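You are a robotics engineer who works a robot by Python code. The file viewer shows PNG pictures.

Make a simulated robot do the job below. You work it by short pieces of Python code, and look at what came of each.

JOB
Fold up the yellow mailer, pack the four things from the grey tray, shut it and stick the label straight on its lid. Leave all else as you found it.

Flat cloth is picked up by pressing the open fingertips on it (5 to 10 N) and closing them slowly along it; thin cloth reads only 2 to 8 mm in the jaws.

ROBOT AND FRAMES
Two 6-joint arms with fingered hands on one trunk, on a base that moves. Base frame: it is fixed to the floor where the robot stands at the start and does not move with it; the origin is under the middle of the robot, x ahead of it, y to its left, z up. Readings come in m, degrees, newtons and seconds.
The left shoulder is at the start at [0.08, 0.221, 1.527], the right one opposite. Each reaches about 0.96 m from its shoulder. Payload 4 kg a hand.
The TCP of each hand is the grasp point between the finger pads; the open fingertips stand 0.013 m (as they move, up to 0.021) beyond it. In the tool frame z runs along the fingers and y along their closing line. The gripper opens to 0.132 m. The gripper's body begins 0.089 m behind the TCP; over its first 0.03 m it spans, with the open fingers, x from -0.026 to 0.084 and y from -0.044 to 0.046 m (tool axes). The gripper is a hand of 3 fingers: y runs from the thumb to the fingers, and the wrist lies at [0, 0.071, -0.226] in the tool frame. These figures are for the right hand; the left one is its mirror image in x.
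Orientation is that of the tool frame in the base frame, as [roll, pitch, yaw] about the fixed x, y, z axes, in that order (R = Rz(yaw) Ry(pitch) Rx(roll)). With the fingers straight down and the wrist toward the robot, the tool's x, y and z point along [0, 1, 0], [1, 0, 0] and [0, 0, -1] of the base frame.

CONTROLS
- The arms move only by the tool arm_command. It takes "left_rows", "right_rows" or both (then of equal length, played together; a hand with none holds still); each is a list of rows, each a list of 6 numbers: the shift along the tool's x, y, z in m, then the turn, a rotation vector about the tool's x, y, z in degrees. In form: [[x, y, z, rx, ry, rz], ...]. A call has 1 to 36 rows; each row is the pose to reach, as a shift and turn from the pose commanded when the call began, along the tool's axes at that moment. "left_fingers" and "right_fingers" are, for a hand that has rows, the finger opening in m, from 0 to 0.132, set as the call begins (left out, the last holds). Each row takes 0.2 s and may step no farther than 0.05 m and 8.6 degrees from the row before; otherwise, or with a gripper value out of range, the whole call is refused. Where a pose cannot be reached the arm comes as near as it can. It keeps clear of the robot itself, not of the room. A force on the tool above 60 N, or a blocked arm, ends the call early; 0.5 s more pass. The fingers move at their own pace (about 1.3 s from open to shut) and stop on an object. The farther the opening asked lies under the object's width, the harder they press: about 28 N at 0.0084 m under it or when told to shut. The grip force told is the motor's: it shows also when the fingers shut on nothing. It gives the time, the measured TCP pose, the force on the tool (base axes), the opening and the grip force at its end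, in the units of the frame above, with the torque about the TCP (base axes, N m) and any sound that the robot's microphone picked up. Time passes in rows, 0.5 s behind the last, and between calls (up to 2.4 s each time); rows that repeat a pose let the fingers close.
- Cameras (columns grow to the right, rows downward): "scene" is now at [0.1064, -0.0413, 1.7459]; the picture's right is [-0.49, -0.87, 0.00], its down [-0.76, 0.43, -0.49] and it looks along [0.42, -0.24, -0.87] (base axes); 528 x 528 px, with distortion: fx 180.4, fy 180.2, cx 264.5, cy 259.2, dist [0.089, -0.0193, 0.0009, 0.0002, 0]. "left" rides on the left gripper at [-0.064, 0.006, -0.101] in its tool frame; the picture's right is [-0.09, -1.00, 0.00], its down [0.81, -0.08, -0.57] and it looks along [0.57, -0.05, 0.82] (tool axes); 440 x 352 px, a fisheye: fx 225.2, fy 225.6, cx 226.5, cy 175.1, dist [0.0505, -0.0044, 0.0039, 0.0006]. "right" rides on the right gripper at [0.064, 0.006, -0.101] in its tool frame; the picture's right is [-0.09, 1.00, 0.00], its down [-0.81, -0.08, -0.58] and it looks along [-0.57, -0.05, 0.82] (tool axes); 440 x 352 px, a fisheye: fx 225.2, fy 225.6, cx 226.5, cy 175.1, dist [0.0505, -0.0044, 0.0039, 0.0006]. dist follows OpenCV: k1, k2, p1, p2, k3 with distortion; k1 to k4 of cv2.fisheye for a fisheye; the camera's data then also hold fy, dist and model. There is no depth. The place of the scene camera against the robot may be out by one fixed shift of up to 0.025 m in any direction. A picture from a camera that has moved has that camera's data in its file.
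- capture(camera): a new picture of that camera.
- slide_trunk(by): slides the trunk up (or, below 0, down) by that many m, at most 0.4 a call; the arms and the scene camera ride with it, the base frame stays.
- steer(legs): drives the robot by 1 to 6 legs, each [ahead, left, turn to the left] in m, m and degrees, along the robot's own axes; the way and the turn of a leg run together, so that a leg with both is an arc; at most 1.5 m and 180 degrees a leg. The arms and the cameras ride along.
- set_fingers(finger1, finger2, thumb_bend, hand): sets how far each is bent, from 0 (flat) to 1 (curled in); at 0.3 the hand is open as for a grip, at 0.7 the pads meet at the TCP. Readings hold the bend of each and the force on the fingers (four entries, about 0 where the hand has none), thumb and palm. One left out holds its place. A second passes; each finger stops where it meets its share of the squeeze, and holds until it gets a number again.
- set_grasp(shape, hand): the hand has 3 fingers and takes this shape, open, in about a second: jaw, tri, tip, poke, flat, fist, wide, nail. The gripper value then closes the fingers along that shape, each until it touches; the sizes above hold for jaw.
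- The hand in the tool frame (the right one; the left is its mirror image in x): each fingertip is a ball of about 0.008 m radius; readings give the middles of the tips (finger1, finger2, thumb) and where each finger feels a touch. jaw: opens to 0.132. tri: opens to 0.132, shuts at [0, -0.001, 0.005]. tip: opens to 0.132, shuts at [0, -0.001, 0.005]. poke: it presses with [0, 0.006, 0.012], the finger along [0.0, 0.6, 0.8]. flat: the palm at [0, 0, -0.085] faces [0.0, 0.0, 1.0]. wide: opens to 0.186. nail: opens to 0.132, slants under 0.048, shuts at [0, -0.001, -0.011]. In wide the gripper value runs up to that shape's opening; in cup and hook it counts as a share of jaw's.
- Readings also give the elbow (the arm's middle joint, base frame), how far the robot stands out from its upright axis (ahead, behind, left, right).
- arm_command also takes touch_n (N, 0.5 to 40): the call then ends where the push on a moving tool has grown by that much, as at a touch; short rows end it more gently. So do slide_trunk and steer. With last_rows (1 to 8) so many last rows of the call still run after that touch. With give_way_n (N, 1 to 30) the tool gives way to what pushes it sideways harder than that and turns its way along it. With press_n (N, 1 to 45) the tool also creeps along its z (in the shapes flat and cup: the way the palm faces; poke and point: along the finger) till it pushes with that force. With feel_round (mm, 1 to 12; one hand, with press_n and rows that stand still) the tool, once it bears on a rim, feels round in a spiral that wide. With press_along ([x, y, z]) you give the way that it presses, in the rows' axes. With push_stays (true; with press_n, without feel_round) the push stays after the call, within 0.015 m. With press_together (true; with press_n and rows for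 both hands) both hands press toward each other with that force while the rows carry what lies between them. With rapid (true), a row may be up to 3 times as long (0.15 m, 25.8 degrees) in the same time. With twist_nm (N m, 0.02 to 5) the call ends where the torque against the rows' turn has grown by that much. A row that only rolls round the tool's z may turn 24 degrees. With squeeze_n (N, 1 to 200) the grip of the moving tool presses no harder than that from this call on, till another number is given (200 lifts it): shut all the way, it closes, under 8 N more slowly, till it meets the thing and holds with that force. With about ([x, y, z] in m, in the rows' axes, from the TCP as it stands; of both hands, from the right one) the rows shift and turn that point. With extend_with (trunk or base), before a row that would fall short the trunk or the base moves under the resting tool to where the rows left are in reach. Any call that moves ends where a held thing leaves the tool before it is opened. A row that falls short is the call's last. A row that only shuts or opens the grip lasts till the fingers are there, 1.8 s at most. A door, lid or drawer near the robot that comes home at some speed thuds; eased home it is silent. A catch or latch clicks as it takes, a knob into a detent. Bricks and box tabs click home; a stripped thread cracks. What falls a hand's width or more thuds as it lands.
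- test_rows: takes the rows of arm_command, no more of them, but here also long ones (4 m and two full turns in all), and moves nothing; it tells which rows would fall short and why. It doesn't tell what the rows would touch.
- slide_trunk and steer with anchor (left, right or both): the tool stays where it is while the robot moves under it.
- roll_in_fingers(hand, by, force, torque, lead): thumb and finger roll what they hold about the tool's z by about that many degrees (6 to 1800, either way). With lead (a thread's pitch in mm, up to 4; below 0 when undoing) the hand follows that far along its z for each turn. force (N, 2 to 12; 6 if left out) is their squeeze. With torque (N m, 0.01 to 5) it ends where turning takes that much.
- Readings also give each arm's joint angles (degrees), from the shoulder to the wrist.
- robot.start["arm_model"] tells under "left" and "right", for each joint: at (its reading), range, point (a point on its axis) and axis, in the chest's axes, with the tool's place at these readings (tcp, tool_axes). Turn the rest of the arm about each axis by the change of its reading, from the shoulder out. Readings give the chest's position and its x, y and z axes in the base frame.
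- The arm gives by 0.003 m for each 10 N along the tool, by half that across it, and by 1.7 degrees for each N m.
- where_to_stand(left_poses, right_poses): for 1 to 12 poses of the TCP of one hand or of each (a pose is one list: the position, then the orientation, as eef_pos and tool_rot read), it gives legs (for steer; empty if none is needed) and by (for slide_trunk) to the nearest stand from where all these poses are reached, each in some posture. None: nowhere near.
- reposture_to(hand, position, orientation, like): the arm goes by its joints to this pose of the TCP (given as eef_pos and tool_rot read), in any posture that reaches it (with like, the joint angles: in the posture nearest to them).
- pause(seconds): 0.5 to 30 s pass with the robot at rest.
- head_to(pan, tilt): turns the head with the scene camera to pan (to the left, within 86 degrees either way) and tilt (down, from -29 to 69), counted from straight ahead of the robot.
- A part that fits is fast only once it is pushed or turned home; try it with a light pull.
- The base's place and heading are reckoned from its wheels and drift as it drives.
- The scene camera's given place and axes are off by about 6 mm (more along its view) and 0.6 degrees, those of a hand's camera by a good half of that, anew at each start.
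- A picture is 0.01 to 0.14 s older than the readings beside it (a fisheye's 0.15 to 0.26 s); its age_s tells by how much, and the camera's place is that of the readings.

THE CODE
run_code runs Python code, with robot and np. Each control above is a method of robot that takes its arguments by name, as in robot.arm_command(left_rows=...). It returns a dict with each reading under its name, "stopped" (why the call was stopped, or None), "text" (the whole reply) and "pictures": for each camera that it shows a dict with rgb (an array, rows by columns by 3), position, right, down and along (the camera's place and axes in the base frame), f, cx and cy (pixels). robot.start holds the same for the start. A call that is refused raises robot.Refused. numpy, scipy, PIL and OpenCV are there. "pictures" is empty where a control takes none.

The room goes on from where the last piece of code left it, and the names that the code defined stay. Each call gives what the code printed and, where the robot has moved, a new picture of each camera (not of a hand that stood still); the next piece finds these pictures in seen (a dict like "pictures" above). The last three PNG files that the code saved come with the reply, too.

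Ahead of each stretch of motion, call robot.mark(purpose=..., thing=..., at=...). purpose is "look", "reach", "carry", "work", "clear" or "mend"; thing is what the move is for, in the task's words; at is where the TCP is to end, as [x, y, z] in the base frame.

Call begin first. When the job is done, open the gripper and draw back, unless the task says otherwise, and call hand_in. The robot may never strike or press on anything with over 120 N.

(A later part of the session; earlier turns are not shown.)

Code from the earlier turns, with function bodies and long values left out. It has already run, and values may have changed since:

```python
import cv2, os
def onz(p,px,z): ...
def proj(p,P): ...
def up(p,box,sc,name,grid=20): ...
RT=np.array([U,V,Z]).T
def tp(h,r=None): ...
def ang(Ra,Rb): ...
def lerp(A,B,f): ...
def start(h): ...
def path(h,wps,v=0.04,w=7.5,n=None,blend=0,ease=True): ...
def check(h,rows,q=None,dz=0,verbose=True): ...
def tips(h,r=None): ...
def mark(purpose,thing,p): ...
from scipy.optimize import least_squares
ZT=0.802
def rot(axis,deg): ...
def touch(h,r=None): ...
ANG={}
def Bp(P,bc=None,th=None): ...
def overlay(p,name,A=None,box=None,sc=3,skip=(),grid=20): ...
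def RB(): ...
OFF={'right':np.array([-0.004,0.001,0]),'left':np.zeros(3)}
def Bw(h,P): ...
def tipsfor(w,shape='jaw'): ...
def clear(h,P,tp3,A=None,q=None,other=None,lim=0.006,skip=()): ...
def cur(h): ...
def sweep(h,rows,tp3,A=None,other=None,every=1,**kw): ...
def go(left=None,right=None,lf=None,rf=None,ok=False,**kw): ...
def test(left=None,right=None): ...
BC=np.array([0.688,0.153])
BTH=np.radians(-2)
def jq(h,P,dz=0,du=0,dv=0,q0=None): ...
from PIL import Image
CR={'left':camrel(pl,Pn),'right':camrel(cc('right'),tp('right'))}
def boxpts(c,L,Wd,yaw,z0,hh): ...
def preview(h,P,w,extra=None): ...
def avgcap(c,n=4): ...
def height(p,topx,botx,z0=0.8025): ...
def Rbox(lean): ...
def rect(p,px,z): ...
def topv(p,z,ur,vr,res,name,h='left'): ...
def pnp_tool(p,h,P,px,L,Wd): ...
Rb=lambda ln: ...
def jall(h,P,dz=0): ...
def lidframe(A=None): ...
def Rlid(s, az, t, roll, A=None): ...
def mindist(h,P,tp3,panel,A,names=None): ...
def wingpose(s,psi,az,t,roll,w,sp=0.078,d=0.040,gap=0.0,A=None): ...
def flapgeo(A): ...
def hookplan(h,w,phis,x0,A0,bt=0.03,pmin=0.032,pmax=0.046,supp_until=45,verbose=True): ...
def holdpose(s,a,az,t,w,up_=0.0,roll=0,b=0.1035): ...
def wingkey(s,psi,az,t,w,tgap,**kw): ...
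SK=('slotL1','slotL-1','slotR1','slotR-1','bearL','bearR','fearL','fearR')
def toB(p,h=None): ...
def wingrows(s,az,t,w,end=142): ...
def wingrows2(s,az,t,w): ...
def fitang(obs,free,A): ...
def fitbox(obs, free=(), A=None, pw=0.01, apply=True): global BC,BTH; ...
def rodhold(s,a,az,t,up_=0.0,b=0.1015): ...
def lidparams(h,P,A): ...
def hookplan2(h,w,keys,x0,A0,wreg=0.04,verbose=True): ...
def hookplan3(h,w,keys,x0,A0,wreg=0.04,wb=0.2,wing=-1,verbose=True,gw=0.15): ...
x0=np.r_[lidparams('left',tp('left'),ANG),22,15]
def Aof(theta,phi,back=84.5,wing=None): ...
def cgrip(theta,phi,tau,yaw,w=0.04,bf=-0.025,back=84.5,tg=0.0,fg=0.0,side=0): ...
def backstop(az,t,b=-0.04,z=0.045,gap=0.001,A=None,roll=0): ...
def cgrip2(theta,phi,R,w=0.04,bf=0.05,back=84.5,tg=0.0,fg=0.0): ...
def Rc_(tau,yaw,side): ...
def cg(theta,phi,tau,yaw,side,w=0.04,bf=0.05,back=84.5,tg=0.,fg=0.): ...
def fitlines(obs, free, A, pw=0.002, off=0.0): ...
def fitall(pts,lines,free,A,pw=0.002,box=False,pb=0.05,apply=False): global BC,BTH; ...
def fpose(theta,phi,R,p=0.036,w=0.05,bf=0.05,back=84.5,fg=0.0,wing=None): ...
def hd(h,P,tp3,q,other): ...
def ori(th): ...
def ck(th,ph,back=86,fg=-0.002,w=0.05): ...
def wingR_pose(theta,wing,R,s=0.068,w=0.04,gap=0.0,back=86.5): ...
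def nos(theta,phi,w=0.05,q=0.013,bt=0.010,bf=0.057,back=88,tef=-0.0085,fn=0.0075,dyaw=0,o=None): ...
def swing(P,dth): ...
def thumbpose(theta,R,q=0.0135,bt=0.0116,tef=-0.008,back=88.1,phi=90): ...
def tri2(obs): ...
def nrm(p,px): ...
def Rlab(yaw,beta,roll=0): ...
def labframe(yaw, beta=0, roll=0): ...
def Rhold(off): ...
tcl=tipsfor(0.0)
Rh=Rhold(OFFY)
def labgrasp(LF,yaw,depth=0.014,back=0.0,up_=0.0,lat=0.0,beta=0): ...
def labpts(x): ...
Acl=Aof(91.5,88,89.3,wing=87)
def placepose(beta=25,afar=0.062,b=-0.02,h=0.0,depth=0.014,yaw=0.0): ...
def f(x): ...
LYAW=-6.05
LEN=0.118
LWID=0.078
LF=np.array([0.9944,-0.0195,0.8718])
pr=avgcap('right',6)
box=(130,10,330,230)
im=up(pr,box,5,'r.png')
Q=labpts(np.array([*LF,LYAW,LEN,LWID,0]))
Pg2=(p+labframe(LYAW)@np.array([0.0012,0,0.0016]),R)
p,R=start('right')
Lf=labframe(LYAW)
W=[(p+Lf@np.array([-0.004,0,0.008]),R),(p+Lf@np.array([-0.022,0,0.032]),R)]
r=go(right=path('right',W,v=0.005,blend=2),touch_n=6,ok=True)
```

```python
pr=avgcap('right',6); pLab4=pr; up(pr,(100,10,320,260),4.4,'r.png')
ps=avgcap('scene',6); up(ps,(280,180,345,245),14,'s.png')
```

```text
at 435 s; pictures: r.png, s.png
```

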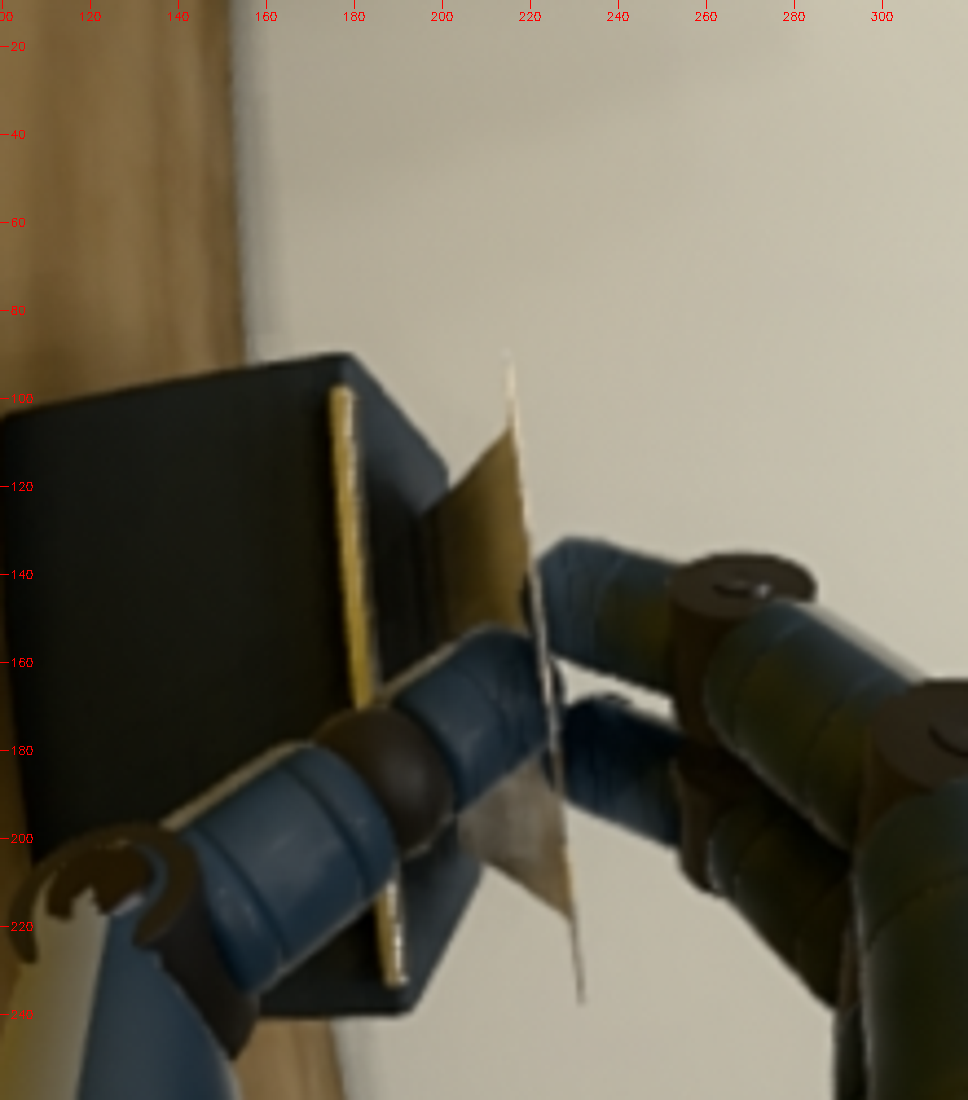

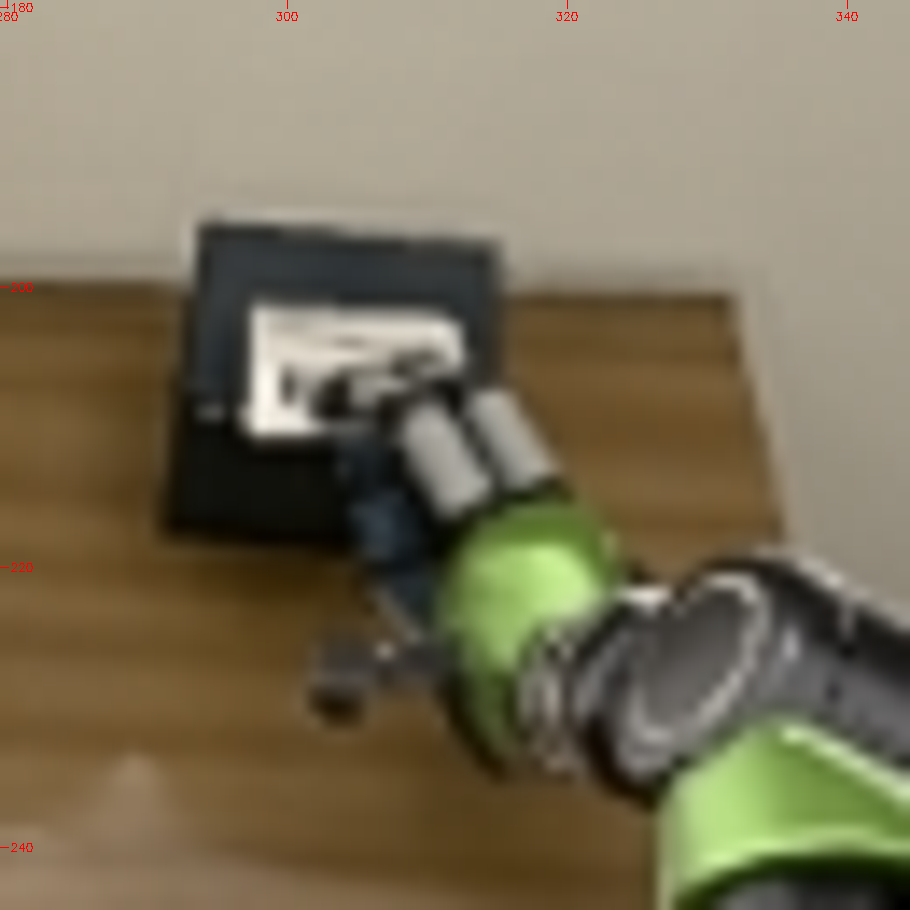

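```python
p,R=start('right')
W=[(p+np.array([-0.012,0.001,0.03]),R),(p+np.array([-0.06,0.005,0.06]),R),(np.array([0.80,0.01,0.975]),R)]
rr=path('right',W,v=0.02,blend=8); check('right',rr)
print(hd('right',rr[-1],tcl,jq('right',rr[-1]),cur('left')))
mark('carry','label',W[-1][0])
r=go(right=rr); print(touch('right'))
```

```text
right rows 12 err 0.0000 margin 35 jump 6 q end [  1.   4. 112.  21. -71. -25.]
(np.float64(0.117), 'cam', 'thm')
t 437.5 stopped: None
  > right joints allow a turn about the tool's z of: [190.0, -110.0]
  right p [0.8022 0.0098 0.9753] z [0.91 0.41 0.  ] y [-0.  0.  1.] F [-0.3  0.5 -0.9] w 0.0005 ff [6.5, 5.8, 0.0, 0.1, 11.9, 0.1] q [  0.   5. 112.  21. -70. -25.]
     tips [[0.8023, 0.0229, 0.9817], [0.8108, 0.0004, 0.9811], [0.8048, 0.0117, 0.9699]]
[([0.8011, 0.022, 0.9762], [0.0116, 0.0009, 0.004]), ([0.8097, 0.0003, 0.9766], [-0.0117, 0.0013, 0.003]), ([0.8045, 0.0106, 0.9751], [-0.0002, -0.0002, 0.0025])]
at 438 s; pictures: scene, right
```

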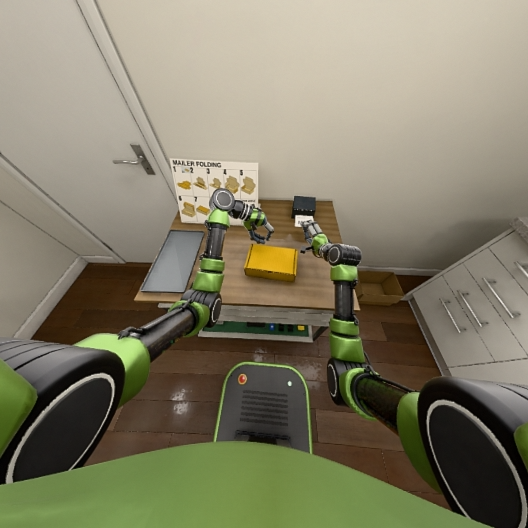

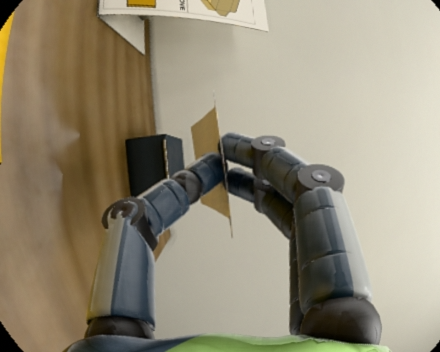

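```python
pr=avgcap('right',6); pLab5=pr; up(pr,(100,40,320,290),4.4,'r.png')
pl=avgcap('left',6); up(pl,(260,0,440,200),5.5,'l.png')
ps=avgcap('scene',6); up(ps,(230,180,350,300),8,'s.png')
```

```text
at 438 s; pictures: r.png, l.png, s.png
```

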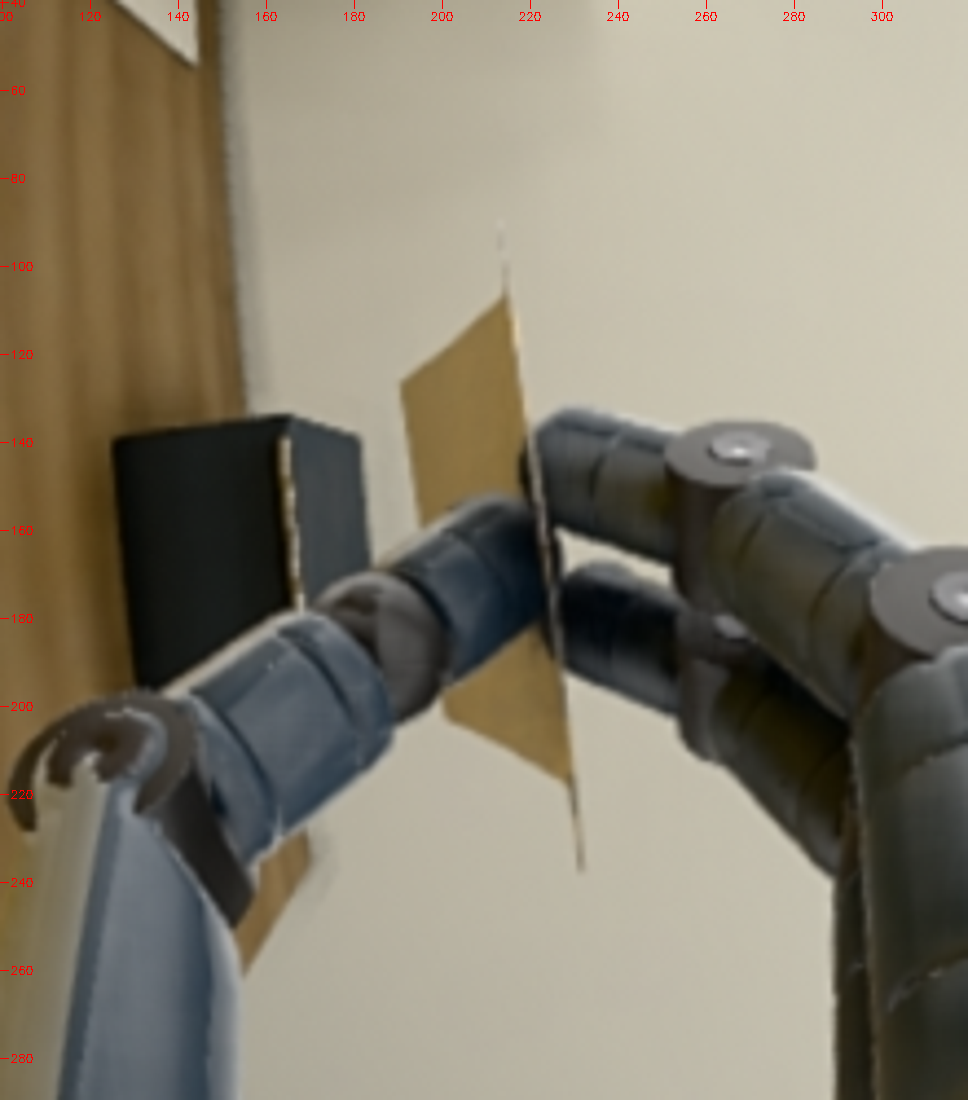

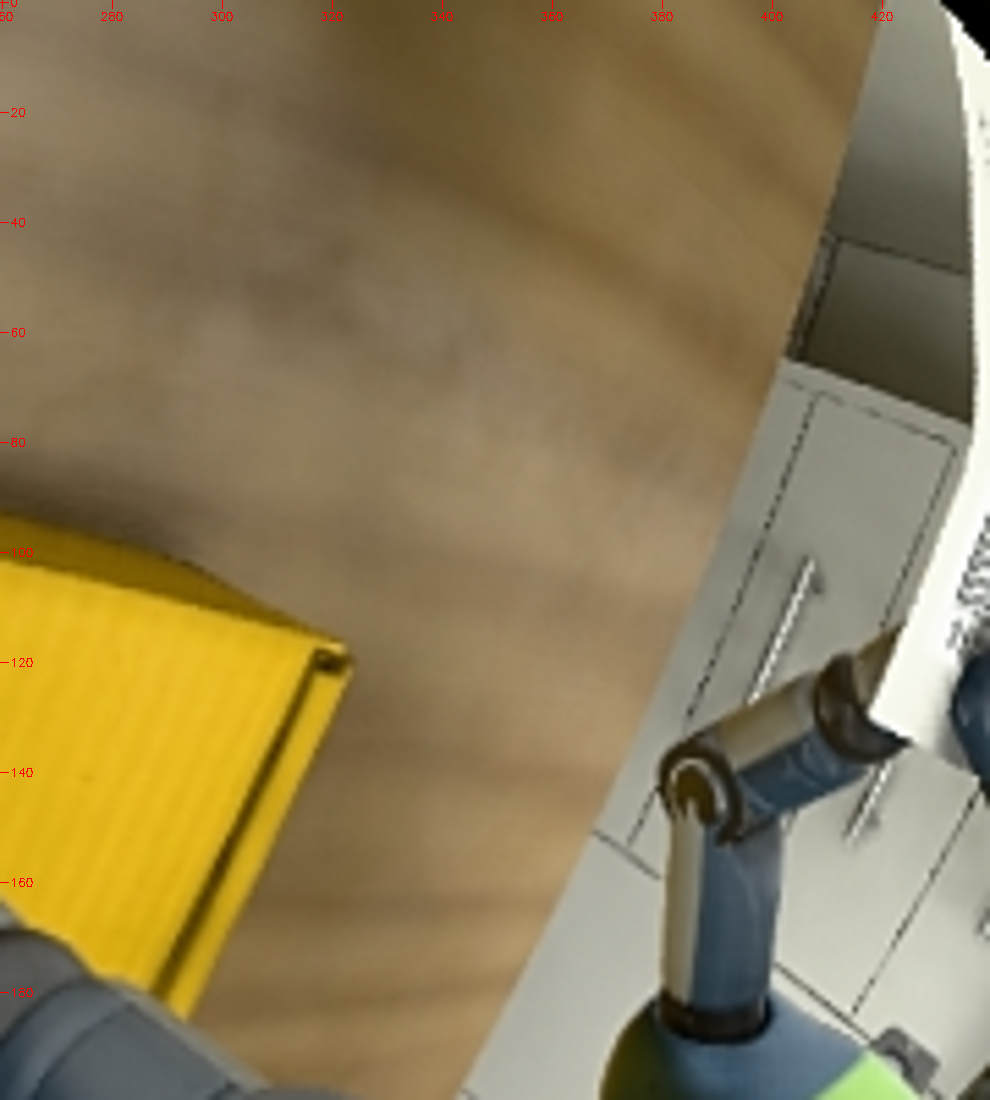

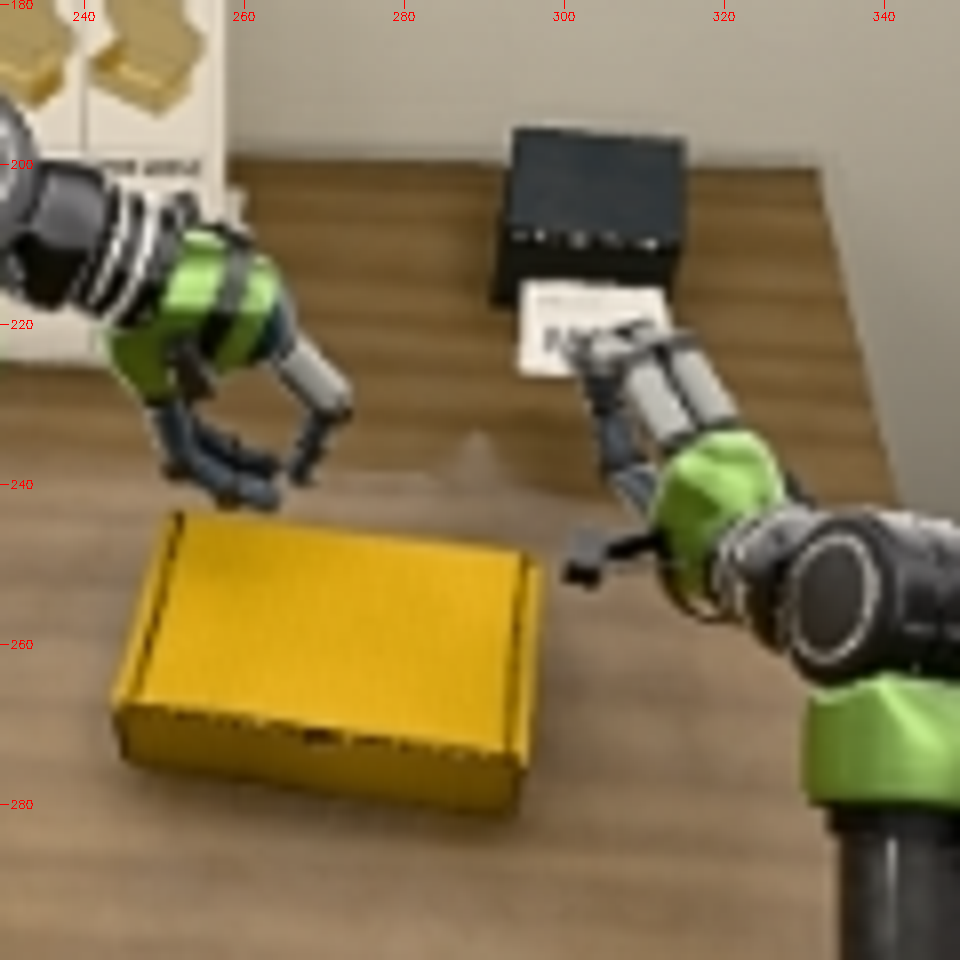

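```python
def labshape(x,P):
    # x: origin(3, in label-hold frame), yaw,pitch,roll, s1,a1,a2
    Lf0=P[1]@Rh.T; o_=P[0]+Lf0@x[:3]; Lf=Lf0@labframe(x[3],x[4],x[5]); s1=x[6]; rem=LEN-s1
    c=[o_,o_+Lf[:,0]*s1]; 
    for a,l in ((x[7],rem/3),(x[7]+x[8],rem/3),(x[7]+x[8]*1.25,rem/3)): c.append(c[-1]+(Lf@rot([0,1,0],a))[:,0]*l)
    c=np.array(c); return c+Lf[:,1]*LWID/2,c-Lf[:,1]*LWID/2
Pn=tp('right')
def f(x):
    Lq,Rq=labshape(x,Pn); pj=lambda p,q:proj(p,q[None]@RT.T)[0]
    o=list(pj(pr,Lq[0])-(213.3,89.5))+list(pj(pr,Lq[1])-(214.5,106.5))+list(pj(pr,Lq[-1])-(190.5,126.5))+list(pj(pr,Rq[-1])-(202,203.5))+list(pj(pr,Rq[1])-(229,217))+list(pj(pr,Rq[0])-(232,237.5))
    o+=list(0.3*(pj(pl,Lq[0])-(418,129)))+list(0.3*(pj(pl,Lq[1])-(436,80)))
    return np.r_[o,0.1*(x[8]-5),200*(x[:3]-x0[:3])]
x0=np.array([-0.008,0.003,0.0,0,0,0,0.03,20,5.])
o=least_squares(f,x0,x_scale=[1e-3]*3+[1,1,1,1e-3,1,1]); xs=o.x; print(xs.round(4),o.fun.round(1))
Lq,Rq=labshape(xs,Pn); print((((Lq+Rq)/2-Pn[0])@(Pn[1]@Rh.T)).round(4))
print(proj(pl,Lq@RT.T).round(1))
```

```text
[-0.0081  0.0023 -0.0018 -0.4595  4.4554 -2.7239  0.0385 14.4481  5.8767] [-0.3 -0.4  0.1 -0.5  0.5  0.  -0.7 -1.   0.3  1.7  0.5  0.3 -0.4 -0.8  0.1 -2.   0.1 -0.  -0.1 -0.4]
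[[-0.0081  0.0023 -0.0018]
 [ 0.0303  0.002  -0.0048]
 [ 0.0553  0.0014 -0.0134]
 [ 0.0794  0.0008 -0.0245]
 [ 0.1032  0.0002 -0.0362]]
[[416.7 126.2]
 [436.2  73.4]
 [437.6  37. ]
 [433.3   4.6]
 [427.  -23.5]]
at 438 s; pictures: none, as the robot has not moved
```

```python
up(pl,(80,55,340,235),4.2,'l.png')
SEG=LEN/3; LO=xs[:3].copy(); A0=xs[4]; LROLL=xs[5]; LYW=xs[3]
def chain(a1,R_):  # returns a2,a3 for reaction R_ (in weights of one part)
    a2=a1+10; a3=a2+5
    for _ in range(40):
        c2,c3=np.cos(np.radians([a2,a3])); m2=(0.5-R_)*c3; m1=m2+(1.5-R_)*c2
        a2=0.5*a2+0.5*(a1+8.2*m1); a3=0.5*a3+0.5*(a2+10.5*m2)
    return a2,a3
print(chain(4.5,0))
ZL=0.0636
def laypose(beta,R_=0,afar=0.064,b=-0.02,h=0.0,yaw=0.0,dO=np.zeros(3)):
    a1=beta+A0; a2,a3=chain(a1,R_); a3=max(a3,-1.5); F=RB()@rot([0,0,1],yaw)
    c=[Bw('right',[afar,b,ZL+h])+dO]
    for a in (a3,a2,a1): c.append(c[-1]-SEG*(F@rot([0,1,0],a))[:,0])
    Lf=F@rot([0,1,0],a1); Lf0=Lf@labframe(LYW,A0,LROLL).T
    c=np.array(c[::-1]); return (c[0]-Lf0@LO,Lf0@Rh),c,F[:,1],(round(a1,1),round(a2,1),round(a3,1))
for be,R_ in ((15,0),(18,0.5),(22,1),(26,1.5),(29,2),(32,2.3),(32,2.5)):
    P,c,e,an=laypose(be,R_); print(be,R_,an,toB(P[0],'right').round(4),jq('right',P),clear('right',P,tcl,Acl,skip=SK,lim=0.012),clear('right',P,tipsfor(0.012),Acl,skip=SK,lim=0.006))
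```

```text
(np.float64(19.801327267058667), np.float64(24.575741712993125))
15 0 (np.float64(19.5), np.float64(33.0), np.float64(37.2)) [-0.0291 -0.0223  0.1215] [-21.  -9. 126.  10. -78.   1.] {} {}
18 0.5 (np.float64(22.5), np.float64(29.6), np.float64(29.6)) [-0.0325 -0.0223  0.1166] [-20.  -9. 126.  11. -82.   2.] {} {}
22 1 (np.float64(26.5), np.float64(26.3), np.float64(21.4)) [-0.0349 -0.0223  0.1114] [-20.  -7. 125.  13. -86.   3.] {} {}
26 1.5 (np.float64(30.5), np.float64(22.4), np.float64(12.2)) [-0.0367 -0.0223  0.1048] [-19.  -6. 125.  15. -90.   5.] {} {}
29 2 (np.float64(33.5), np.float64(17.2), np.float64(1.5)) [-0.0378 -0.0223  0.0955] [-19.  -5. 124.  16. -93.   5.] {'thm-front': 7} {'thm-front': 4}
32 2.3 (np.float64(36.5), np.float64(15.4), -1.5) [-0.0371 -0.0223  0.0935] [-18.  -4. 123.  17. -96.   6.] {'thm-front': 7} {'thm-front': 4}
32 2.5 (np.float64(36.5), np.float64(12.2), -1.5) [-0.0376 -0.0223  0.0914] [-18.  -4. 123.  17. -96.   6.] {'thm-front': 5, 'thm-lid': 11, 'thm-flap': 10} {'thm-front': 2}
at 438 s; pictures: l.png
```

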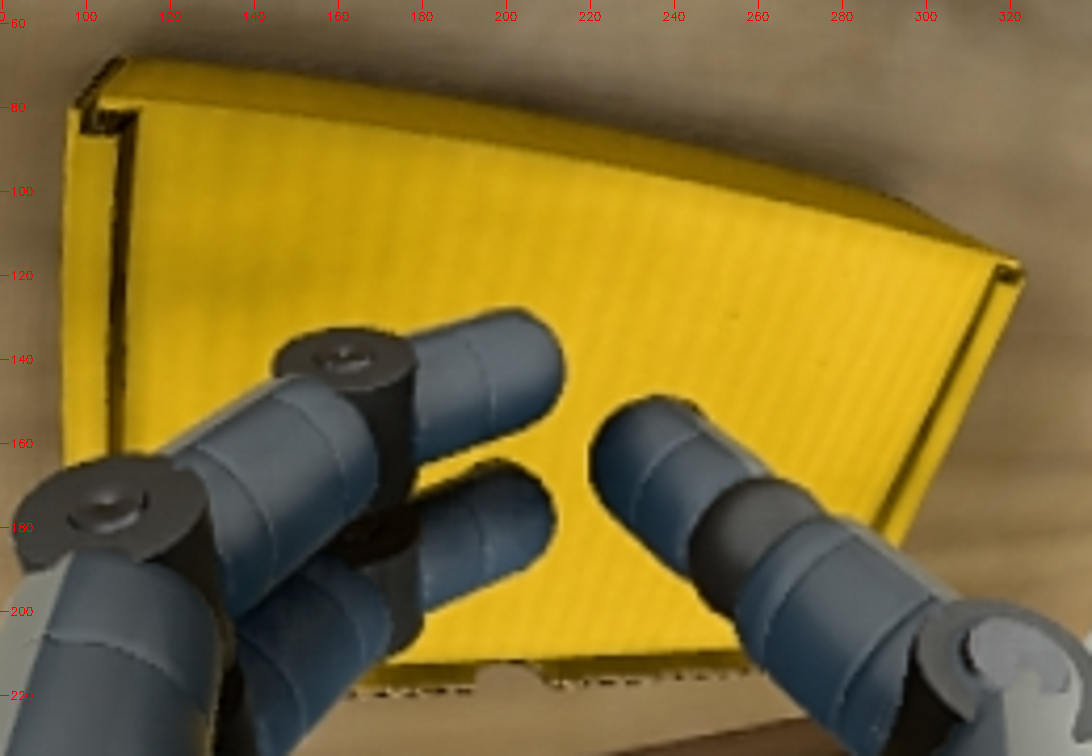

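```python
def bp(p,px,z,h='left'): return np.array([toB(onz(p,[q],ZT+OFF[h][2]+z)[0]@RT,h) for q in px])[:,:2]
hb=bp(pl,[(112,79.5),(160,85),(200,91),(240,98),(280,107.5),(315,115.5)],0.0632); print('hinge',hb.round(4).tolist(),np.degrees(np.arctan(np.polyfit(hb[:,1],hb[:,0],1)[0])))
for z in (0.060,0.0635): print('front',z,bp(pl,[(175,212.5),(215,211.5),(255,208.5)],z).round(4).tolist())
print('front wall',bp(pl,[(175,219.5),(225,217.5),(255,215)],0.0625).round(4).tolist())
print('left',bp(pl,[(112,85),(109.5,120),(109,155)],0.063).round(4).tolist()); print('right',bp(pl,[(316,118),(305,142),(289,176)],0.063).round(4).tolist())
print('outer',bp(pl,[(95.5,81),(94.2,120),(94.5,160),(323.5,119.5),(312,147),(295,182)],0.063).round(4).tolist())
```

```text
hinge [[0.0699, 0.0948], [0.0694, 0.0601], [0.0691, 0.0292], [0.0691, -0.0057], [0.0682, -0.0483], [0.0687, -0.0955]] 0.4207027094048703
front 0.06 [[-0.0585, 0.0292], [-0.0596, -0.0169], [-0.0587, -0.0699]]
front 0.0635 [[-0.0551, 0.0303], [-0.0563, -0.0148], [-0.0553, -0.0668]]
front wall [[-0.0664, 0.0287], [-0.0679, -0.0307], [-0.0676, -0.0721]]
left [[0.0659, 0.0945], [0.0394, 0.0947], [0.0094, 0.0945]]
right [[0.0663, -0.0986], [0.0374, -0.0976], [-0.0076, -0.0965]]
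outer [[0.068, 0.1064], [0.0388, 0.1063], [0.0044, 0.1067], [0.0668, -0.1107], [0.0326, -0.1117], [-0.0163, -0.1109]]
at 438 s; pictures: none, as the robot has not moved
```

```python
BC=BC+(RB()@np.array([0,-0.0015,0]))[:2]; BTH+=np.radians(-0.4)
Ph,c,e,an=laypose(16,0,h=0.010); print(Ph[0],an)
p0=start('right'); via=(np.array([0.705,0.055,0.952]),lerp(p0,Ph,0.7)[1])
rr=path('right',[via,Ph],v=0.02,blend=20); print(len(rr))
def labpts_free(P):
    Lf0=P[1]@Rh.T; Lf=Lf0@labframe(LYW,A0,LROLL); a1=-np.degrees(np.arcsin(Lf[2,0])); a2,a3=chain(a1,0); c=[P[0]+Lf0@LO]
    for a in (0,a2-a1,a3-a1): c.append(c[-1]+SEG*(Lf@rot([0,1,0],a))[:,0])
    c=np.array(c); return c,Lf[:,1]
nL,cL,rL=cur('left')
for P in rr:
    c,e=labpts_free(P); D=np.vstack([np.linspace(c[i],c[i+1],5)+e*s for i in range(3) for s in (-.039,-.02,0,.02,.039)])
    print(P[0].round(3),'far',toB(c[-1],'right').round(3),'to left hand %.3f'%(np.linalg.norm(D[:,None]-cL,axis=-1)-rL).min(),hd('right',P,tcl,None,(nL,cL,rL))[0])
sweep('right',rr,tcl,Acl,skip=SK,lim=0.012); test(right=rr+[laypose(be,R_)[0] for be,R_ in ((16,0),(22,1),(26,1.5),(30,2.1))])
```

```text
[0.6726 0.1259 0.9364] (np.float64(20.5), np.float64(33.9), np.float64(38.0))
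11
[0.794 0.014 0.973] far [ 0.209 -0.118  0.134] to left hand 0.095 0.113
[0.777 0.021 0.969] far [ 0.19  -0.112  0.127] to left hand 0.084 0.102
[0.761 0.029 0.965] far [ 0.172 -0.107  0.12 ] to left hand 0.075 0.093
[0.744 0.037 0.961] far [ 0.153 -0.101  0.113] to left hand 0.069 0.086
[0.727 0.045 0.957] far [ 0.134 -0.095  0.106] to left hand 0.065 0.082
[0.712 0.054 0.953] far [ 0.116 -0.088  0.099] to left hand 0.061 0.08
[0.7   0.068 0.949] far [ 0.101 -0.075  0.092] to left hand 0.051 0.075
[0.692 0.084 0.946] far [ 0.09  -0.06   0.087] to left hand 0.040 0.068
[0.684 0.101 0.942] far [ 0.08  -0.044  0.082] to left hand 0.031 0.064
[0.676 0.118 0.938] far [ 0.069 -0.028  0.076] to left hand 0.028 0.063
[0.673 0.126 0.936] far [ 0.064 -0.02   0.074] to left hand 0.025 0.063
right rows 11 err 0.0000 margin 20 jump 3 q end [-20.  -8. 127.  10. -82.   2.]
every row is in reach
right fingertips at the last pose, as now bent (base frame): [[0.675, -0.093, 0.903], [0.674, -0.116, 0.897], [0.668, -0.102, 0.89]]
at 438 s; pictures: scene
```

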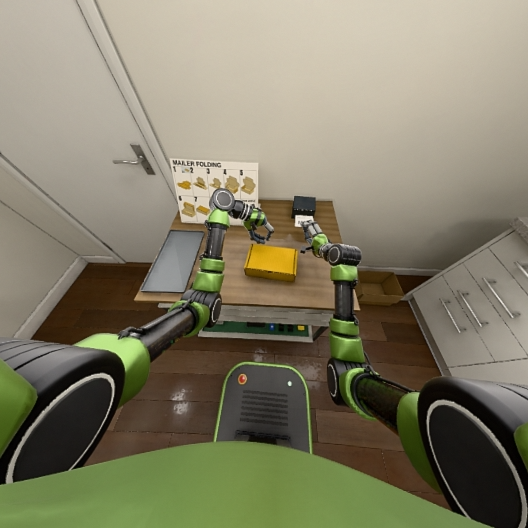

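```python
mark('carry','label',Ph[0])
r=go(right=rr+[rr[-1]]); print(touch('right'))
```

```text
t 440.2 stopped: None
  > right joints allow a turn about the tool's z of: [160.0, -180.0]
  right p [0.6722 0.1267 0.9365] z [ 0.89  0.4  -0.21] y [ 0.27 -0.08  0.96] F [-0.2 -0.1  0.9] w 0.0005 ff [6.3, 5.8, 0.0, 0.1, 11.7, 0.0] q [-21.  -8. 127.  10. -82.   2.]
     tips [[0.6727, 0.1385, 0.9444], [0.6819, 0.1168, 0.9391], [0.6734, 0.1291, 0.9308]]
[([0.6719, 0.1378, 0.9392], [0.0107, 0.0016, 0.0036]), ([0.6803, 0.1174, 0.9354], [-0.0117, 0.0018, 0.0037]), ([0.6755, 0.1279, 0.9363], [-0.0002, 0.0006, 0.0034])]
at 440 s; pictures: scene, right
```

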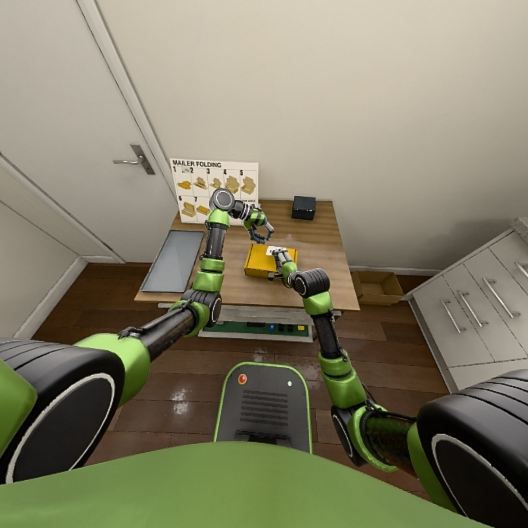

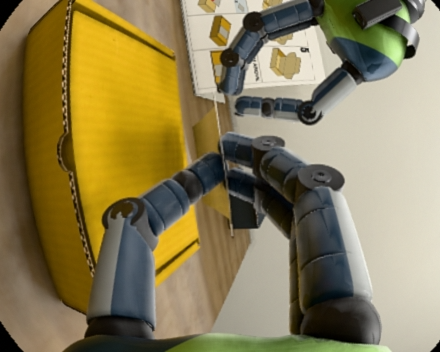

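```python
pl=avgcap('left',6); pr=avgcap('right',6)
c,e=labpts_free(tp('right')); Lq,Rq=c+e*LWID/2,c-e*LWID/2
for p_,nm,box,sc in ((pl,'l.png',(170,70,340,280),5),(pr,'r.png',(120,40,300,280),4.4)):
    im=up(p_,box,sc,nm,grid=10)
    for q in proj(p_,np.vstack([Lq,Rq])@RT.T): cv2.circle(im,(int((q[0]-box[0]+.5)*sc),int((q[1]-box[1]+.5)*sc)),3,(255,0,0),-1)
    Image.fromarray(im).save(nm); print(proj(p_,np.vstack([Lq,Rq])@RT.T).round(1).tolist())
```

```text
[[209.9, 255.5], [215.4, 209.4], [216.8, 154.9], [217.0, 103.5], [286.4, 243.4], [295.5, 204.9], [296.9, 161.0], [294.6, 118.8]]
[[205.8, 89.7], [209.2, 106.6], [200.5, 118.1], [192.1, 126.2], [225.6, 237.6], [224.1, 218.2], [212.7, 208.0], [202.4, 201.5]]
at 440 s; pictures: l.png, r.png
```

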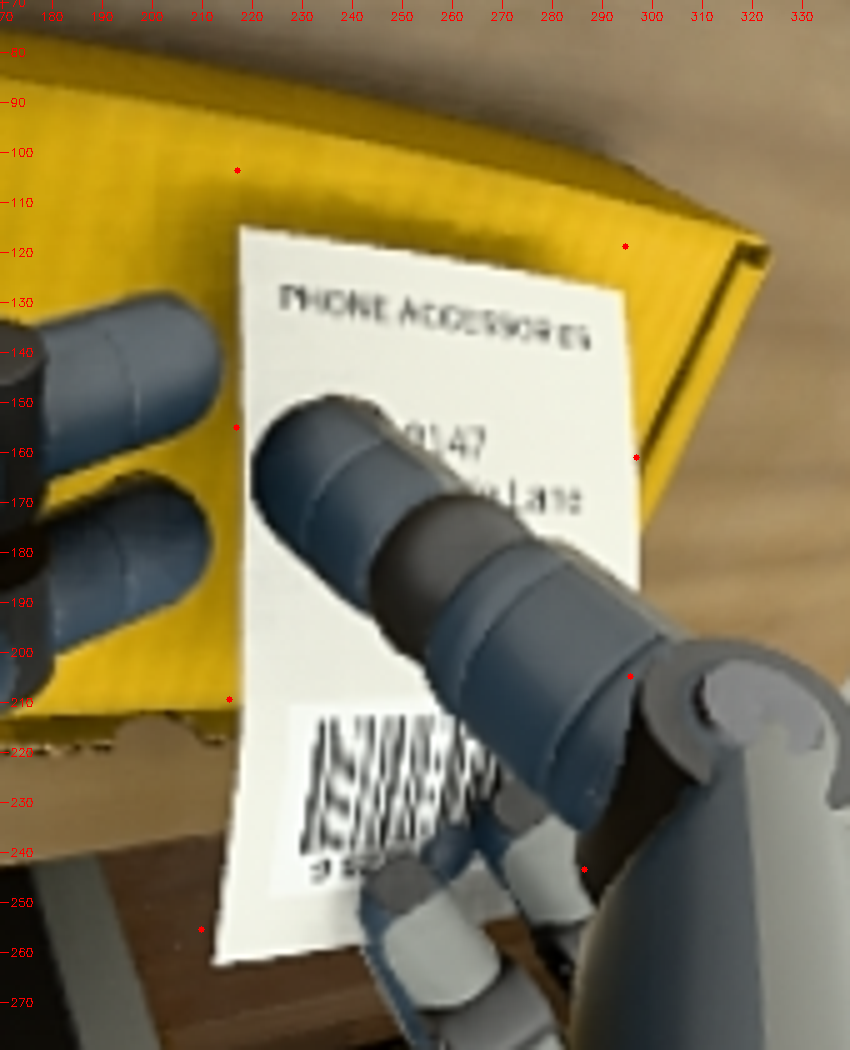

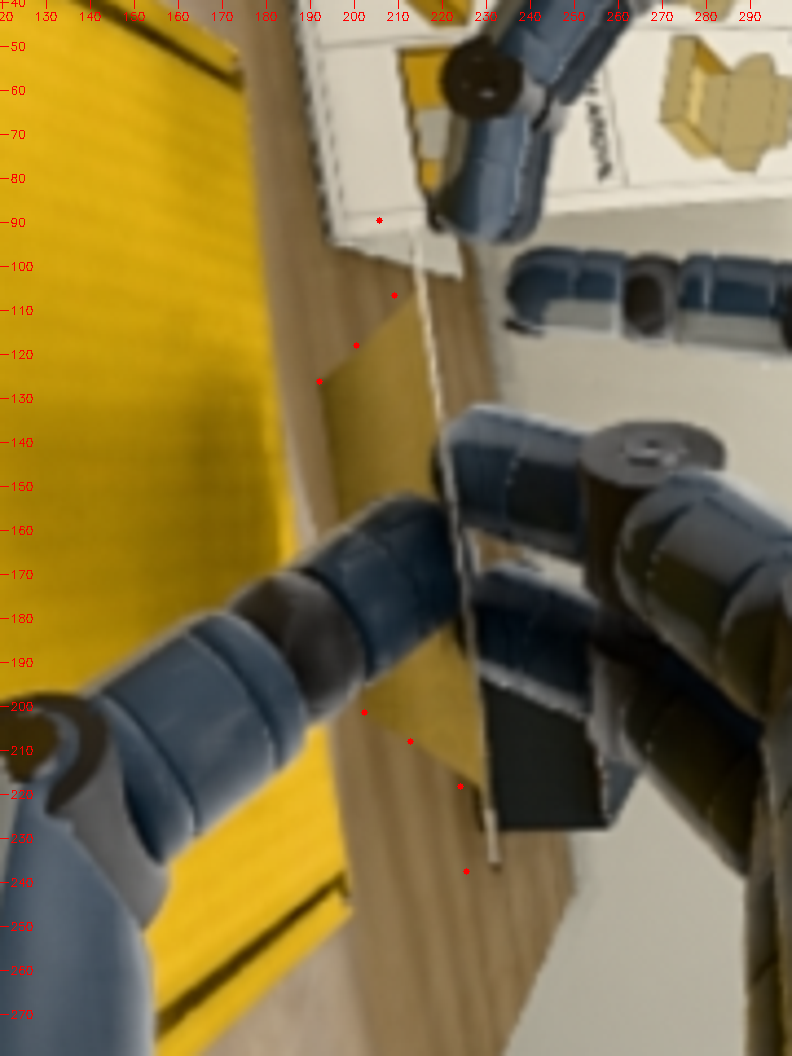

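```python
def handpose(p,h):
    c=CR[h]; Rw=np.array([p['right'],p['down'],p['along']]).T@np.linalg.inv(np.array([c[1],c[2],c[3]]).T)
    return ((p['position']-Rw@c[0])@RT,RT.T@Rw)
for p_,h in ((pr,'right'),(pLab5,'right'),(pl,'left')):
    P=handpose(p_,h); print(h,P[0].round(4),tp(h)[0],round(ang(P[1],tp(h)[1]),2))
print(Pn[0],start('right')[0])
overlay(pr,'r.png',Acl,box=(10,0,250,330),sc=3.3,skip=SK+('wingL','wingR','flap'))
up(pr,(10,0,250,330),3.3,'r2.png')
```

```text
right [0.6711 0.1264 0.9369] [0.6722 0.1267 0.9365] 0.19
right [0.8014 0.0096 0.9717] [0.6722 0.1267 0.9365] 16.42
left [0.7528 0.1756 0.9399] [0.7519 0.1761 0.9392] 0.07
[0.8022 0.0098 0.9753] [0.6722 0.1267 0.9365]
at 440 s; pictures: r.png, r2.png
```

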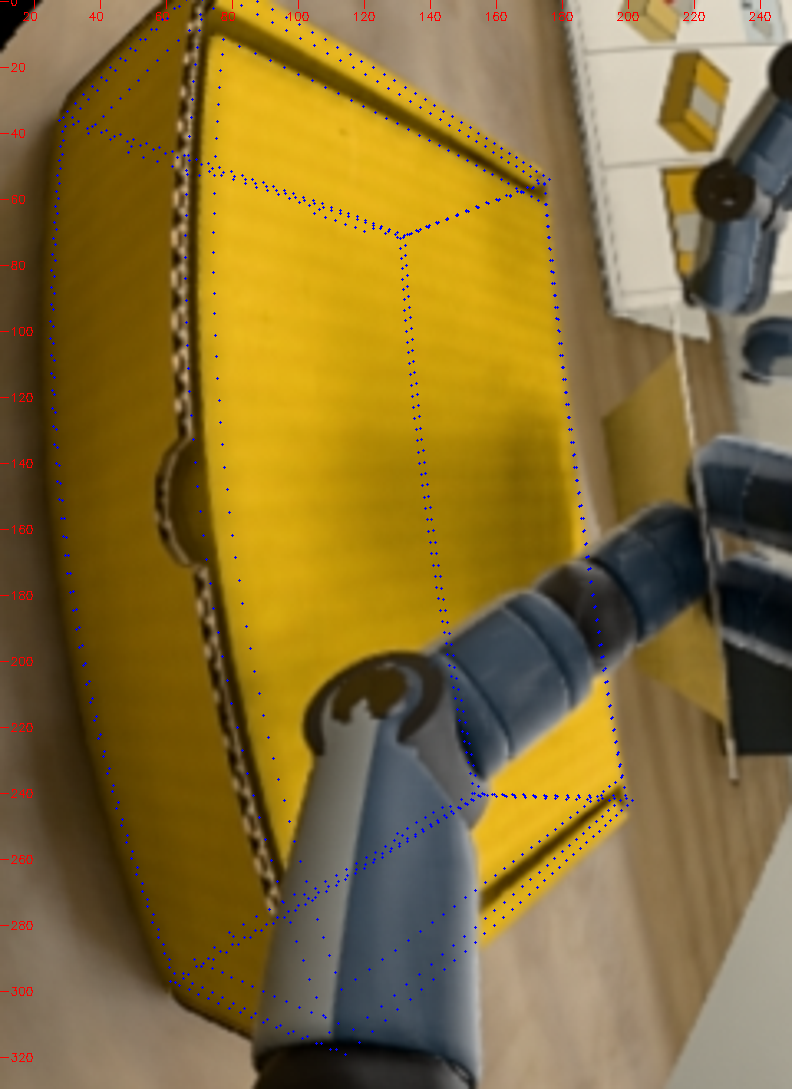

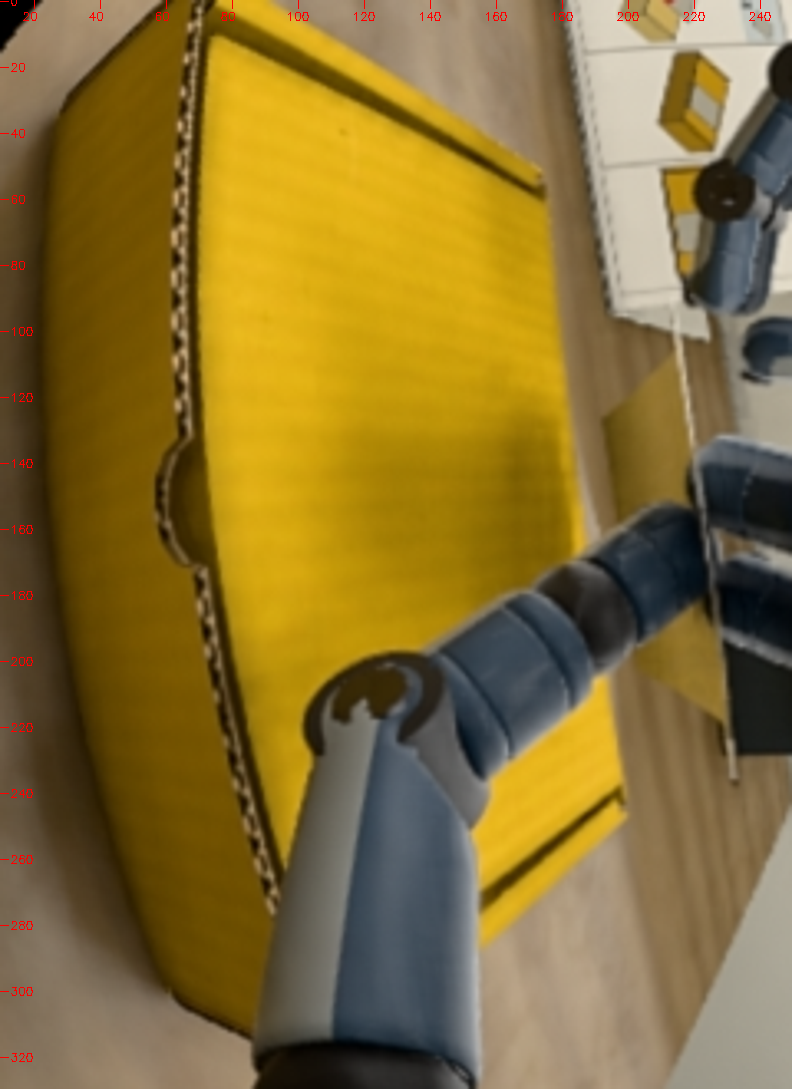

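```python
Pr=handpose(pr,'right')
def linres(Q,pxs):
    out=[]
    for px in pxs:
        d=np.linalg.norm(Q-px,axis=1); k=min(max(d.argmin(),1),len(Q)-2); t=Q[k+1]-Q[k-1]; t/=np.linalg.norm(t); e=np.array(px)-Q[k]; out.append(t[0]*e[1]-t[1]*e[0])
    return out
def unpack(x):
    return dict(o=x[:3]*1e-3,yaw=x[3],a0=x[4],roll=x[5],d1=x[6],d2=x[7],L=x[8]*1e-3,W=x[9]*1e-3,dl=x[10:13]*1e-3,db=x[13:16]*1e-3,by=x[16],zf=x[17]*1e-3,af=x[18]*1e-3)
def lab3(m,P):
    Lf0=P[1]@Rh.T; Lf=Lf0@labframe(m['yaw'],m['a0'],m['roll']); c=[P[0]+Lf0@m['o']]
    for a in (0,m['d1'],m['d1']+m['d2']): c.append(c[-1]+m['L']/3*(Lf@rot([0,1,0],a))[:,0])
    c=np.array(c); return c+Lf[:,1]*m['W']/2,c-Lf[:,1]*m['W']/2
def f(x):
    m=unpack(x); Lq,Rq=lab3(m,Pr)
    BX=lambda q:Bp(np.array(q,float).reshape(-1,3),BC+m['db'][:2],BTH+np.radians(m['by']))+OFF['right']+[0,0,m['db'][2]]
    R_=lambda q:proj(pr,np.reshape(q,(-1,3))@RT.T); L_=lambda q:proj(pl,(np.reshape(q,(-1,3))+m['dl'])@RT.T)
    ln=lambda a,b:np.linspace(a,b,150); o=[]
    for q,px in ((Lq[0],(213.7,91)),(Lq[1],(214.7,106.5)),(Lq[3],(192,126)),(Rq[3],(202.5,201.5)),(Rq[1],(229.5,218)),(Rq[0],(232.3,237))): o+=list(R_(q)[0]-px)
    for q,px in ((Lq[3],(217.5,114.8)),(Rq[3],(294.2,128)),(Lq[0],(212.5,262.5))): o+=list(L_(q)[0]-px)
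    o+=linres(L_(ln(Lq[2],Lq[3])),[(218,150)])+linres(L_(ln(Lq[1],Lq[2])),[(217.8,205)])+linres(L_(ln(Rq[1],Rq[2])),[(297.6,185)])+linres(L_(ln(Lq[0],Rq[0])),[(238,259),(272,253)])
    n1=len(o); zf,af=m['zf'],m['af']
    hl,hr=[0.069,0.0965,0.0632],[0.069,-0.0965,0.0632]; fl,fr=[af,0.0965,zf],[af,-0.0965,zf]
    for q,px in ((fl,(73.3,11)),(hl,(174.8,59.5)),(hr,(197,238)),([0.068,-0.1085,0.0635],(199.5,246.5)),([0.068,0.1085,0.0635],(174.5,51.5))): o+=list(0.7*(R_(BX(q))[0]-px))
    fw=BX(ln([-0.0675,0.1,0.0625],[-0.0675,-0.1,0.0625]))
    o+=linres(R_(fw),[(65.5,50),(64.5,100),(75,200),(90,270)])+linres(R_(BX(ln(fl,fr))),[(70.5,60),(71,110),(80,200),(94,258)])
    o+=linres(L_(BX(ln(hl,hr))),[(112,79.5),(160,85),(200,91),(240,98),(280,107.5),(315,115.5)])+linres(L_(BX(ln(fl,fr))),[(175,212.5),(215,211.5)])+linres(L_(fw),[(175,219.5),(212,218)])
    for s,px in ((1,[(95.5,81),(94.2,120),(94.5,160)]),(-1,[(323.5,119.5),(312,147),(299,175)])): o+=linres(L_(BX(ln([0.069,s*0.1085,0.063],[-0.068,s*0.1085,0.063]))),px)
    return np.r_[o,0.15*x[10:16]]
x0=np.array([-8,2,1.5,0,4,-2,14,5,118,78,0,0,0,0,0,0,0,60,-58.5])
o=least_squares(lambda y:f(y-100+x0),np.full(len(x0),100.),diff_step=1e-4); x=o.x-100+x0; m=unpack(x); print({k:np.round(v,4) for k,v in m.items()}); print(o.fun.round(1))
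Lq,Rq=lab3(m,Pr); Rb=rot([0,0,1],np.degrees(BTH)+m['by']); Ob=np.r_[BC+m['db'][:2],ZT+0.0015+m['db'][2]]
print(((Lq-Ob)@Rb).round(4)); print(((Rq-Ob)@Rb).round(4))
```

```text
{'o': array([-0.0103,  0.0024,  0.0021]), 'yaw': np.float64(-0.0032), 'a0': np.float64(4.5921), 'roll': np.float64(-2.6733), 'd1': np.float64(17.2343), 'd2': np.float64(2.1091), 'L': np.float64(0.1125), 'W': np.float64(0.0752), 'dl': array([0.0025, 0.0011, 0.0024]), 'db': array([-0.0027, -0.0008, -0.0021]), 'by': np.float64(-0.3721), 'zf': np.float64(0.0584), 'af': np.float64(-0.0605)}
[-0.5 -1.  -0.1 -0.   0.1 -0.1  0.1  0.3 -0.1 -0.1  0.4  0.1  0.   0.2 -0.2 -0.3  0.8  0.1 -0.1 -0.8  0.3  0.2  0.5  0.2  0.3  0.5  2.2  0.9 -1.   0.2  0.3
 -0.   0.8 -0.8 -0.5 -0.5  1.5 -0.4 -0.6  0.7  0.2  0.4  0.4  0.2 -0.3  0.1 -1.  -0.3  0.1 -0.7 -0.5  0.2 -0.4 -0.5  0.3 -0.6 -1.   0.4  0.2  0.4 -0.4 -0.1
 -0.3]
[[-0.0367  0.0188  0.1405]
 [-0.0015  0.0191  0.1274]
 [ 0.0282  0.0194  0.1045]
 [ 0.057   0.0197  0.0806]]
[[-0.0361 -0.0564  0.1403]
 [-0.0009 -0.056   0.1273]
 [ 0.0288 -0.0558  0.1044]
 [ 0.0576 -0.0555  0.0805]]
at 440 s; pictures: none, as the robot has not moved
```

```python
LEN=m['L']; LWID=m['W']; SEG=LEN/3; LO=m['o'].copy(); A0=m['a0']; LROLL=m['roll']; LYW=m['yaw']
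BC=BC+m['db'][:2]; BTH+=np.radians(m['by']); OFF['right']=np.array([0,0,0.0015+m['db'][2]]); OFF['left']=OFF['right']+m['dl']
def chain(a1,R_):
    a2=a1+10; a3=a2+5
    for _ in range(60):
        c2,c3=np.cos(np.radians([a2,a3])); m2=(0.5-R_)*c3; m1=m2+(1.5-R_)*c2
        a2=0.7*a2+0.3*(a1+10.2*m1); a3=0.7*a3+0.3*(a2+9*m2)
    return a2,a3
print(chain(20.5,0)); ZL=0.0633
Acl=Aof(92,88,89.3,wing=87); ANG.update(Acl)
W=[]
for be,R_,h in ((16,0,0.006),(16.5,0,0),(19,0.5,0),(23,1,0),(27,1.45,0),(31,1.85,0)):
    P,c,e,an=laypose(be,R_,afar=0.061,h=h); W.append(P); print(be,R_,an,toB(P[0],'right').round(4),jq('right',P),clear('right',P,tcl,Acl,skip=SK,lim=0.012),clear('right',P,tipsfor(0.012),Acl,skip=SK,lim=0.008))
print(start('right')[0],handpose(pr,'right')[0],W[0][0],ang(start('right')[1],W[0][1]))
rr=path('right',W,v=0.006,w=3); rr+=[rr[-1]]; print(len(rr))
mark('carry','label',W[-1][0])
r=go(right=rr); print(touch('right')); print([l for l in r['text'].split('\n') if 'sound' in l.lower()])
```

```text
(np.float64(36.67196816874551), np.float64(40.113434725048705))
16 0 (np.float64(20.6), np.float64(36.7), np.float64(40.2)) [-0.0235 -0.0223  0.1241] [-21.  -8. 126.  10. -80.   3.] {} {}
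16.5 0 (np.float64(21.1), np.float64(37.2), np.float64(40.6)) [-0.0231 -0.0223  0.1188] [-20.  -9. 125.  10. -80.   2.] {} {}
19 0.5 (np.float64(23.6), np.float64(32.2), np.float64(32.2)) [-0.0278 -0.0223  0.1128] [-20.  -8. 125.  11. -82.   3.] {} {}
23 1 (np.float64(27.6), np.float64(27.4), np.float64(23.3)) [-0.0314 -0.0223  0.1067] [-20.  -7. 125.  12. -87.   5.] {'thm-front': 12} {}
27 1.45 (np.float64(31.6), np.float64(22.7), np.float64(14.4)) [-0.0337 -0.0223  0.1001] [-19.  -6. 125.  14. -91.   6.] {'thm-front': 9} {'thm-front': 6}
31 1.85 (np.float64(35.6), np.float64(18.5), np.float64(6.5)) [-0.0346 -0.0223  0.094 ] [-19.  -4. 124.  16. -95.   7.] {'thm-front': 6} {'thm-front': 3}
[0.6722 0.1267 0.9365] [0.6711 0.1264 0.9369] [0.6745 0.1247 0.9255] 0.6693347711187337
11
t 442.7 stopped: None
  > right joints allow a turn about the tool's z of: [160.0, -180.0]
  right p [0.6635 0.1254 0.8941] z [ 0.81  0.4  -0.43] y [ 0.51 -0.11  0.85] F [-0.2  0.3  0.6] w 0.0005 ff [6.4, 5.9, 0.0, 0.0, 11.7, 0.0] q [-19.  -5. 124.  16. -95.   7.]
     tips [[0.6662, 0.137, 0.9019], [0.6733, 0.1154, 0.8937], [0.6631, 0.1279, 0.8883]]
[([0.6642, 0.1368, 0.8968], [0.0109, 0.0014, 0.004]), ([0.6697, 0.1159, 0.8899], [-0.0117, 0.0006, 0.0031]), ([0.6656, 0.1267, 0.8933], [0.0003, 0.0003, 0.0026])]
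[]
at 443 s; pictures: scene, right
```

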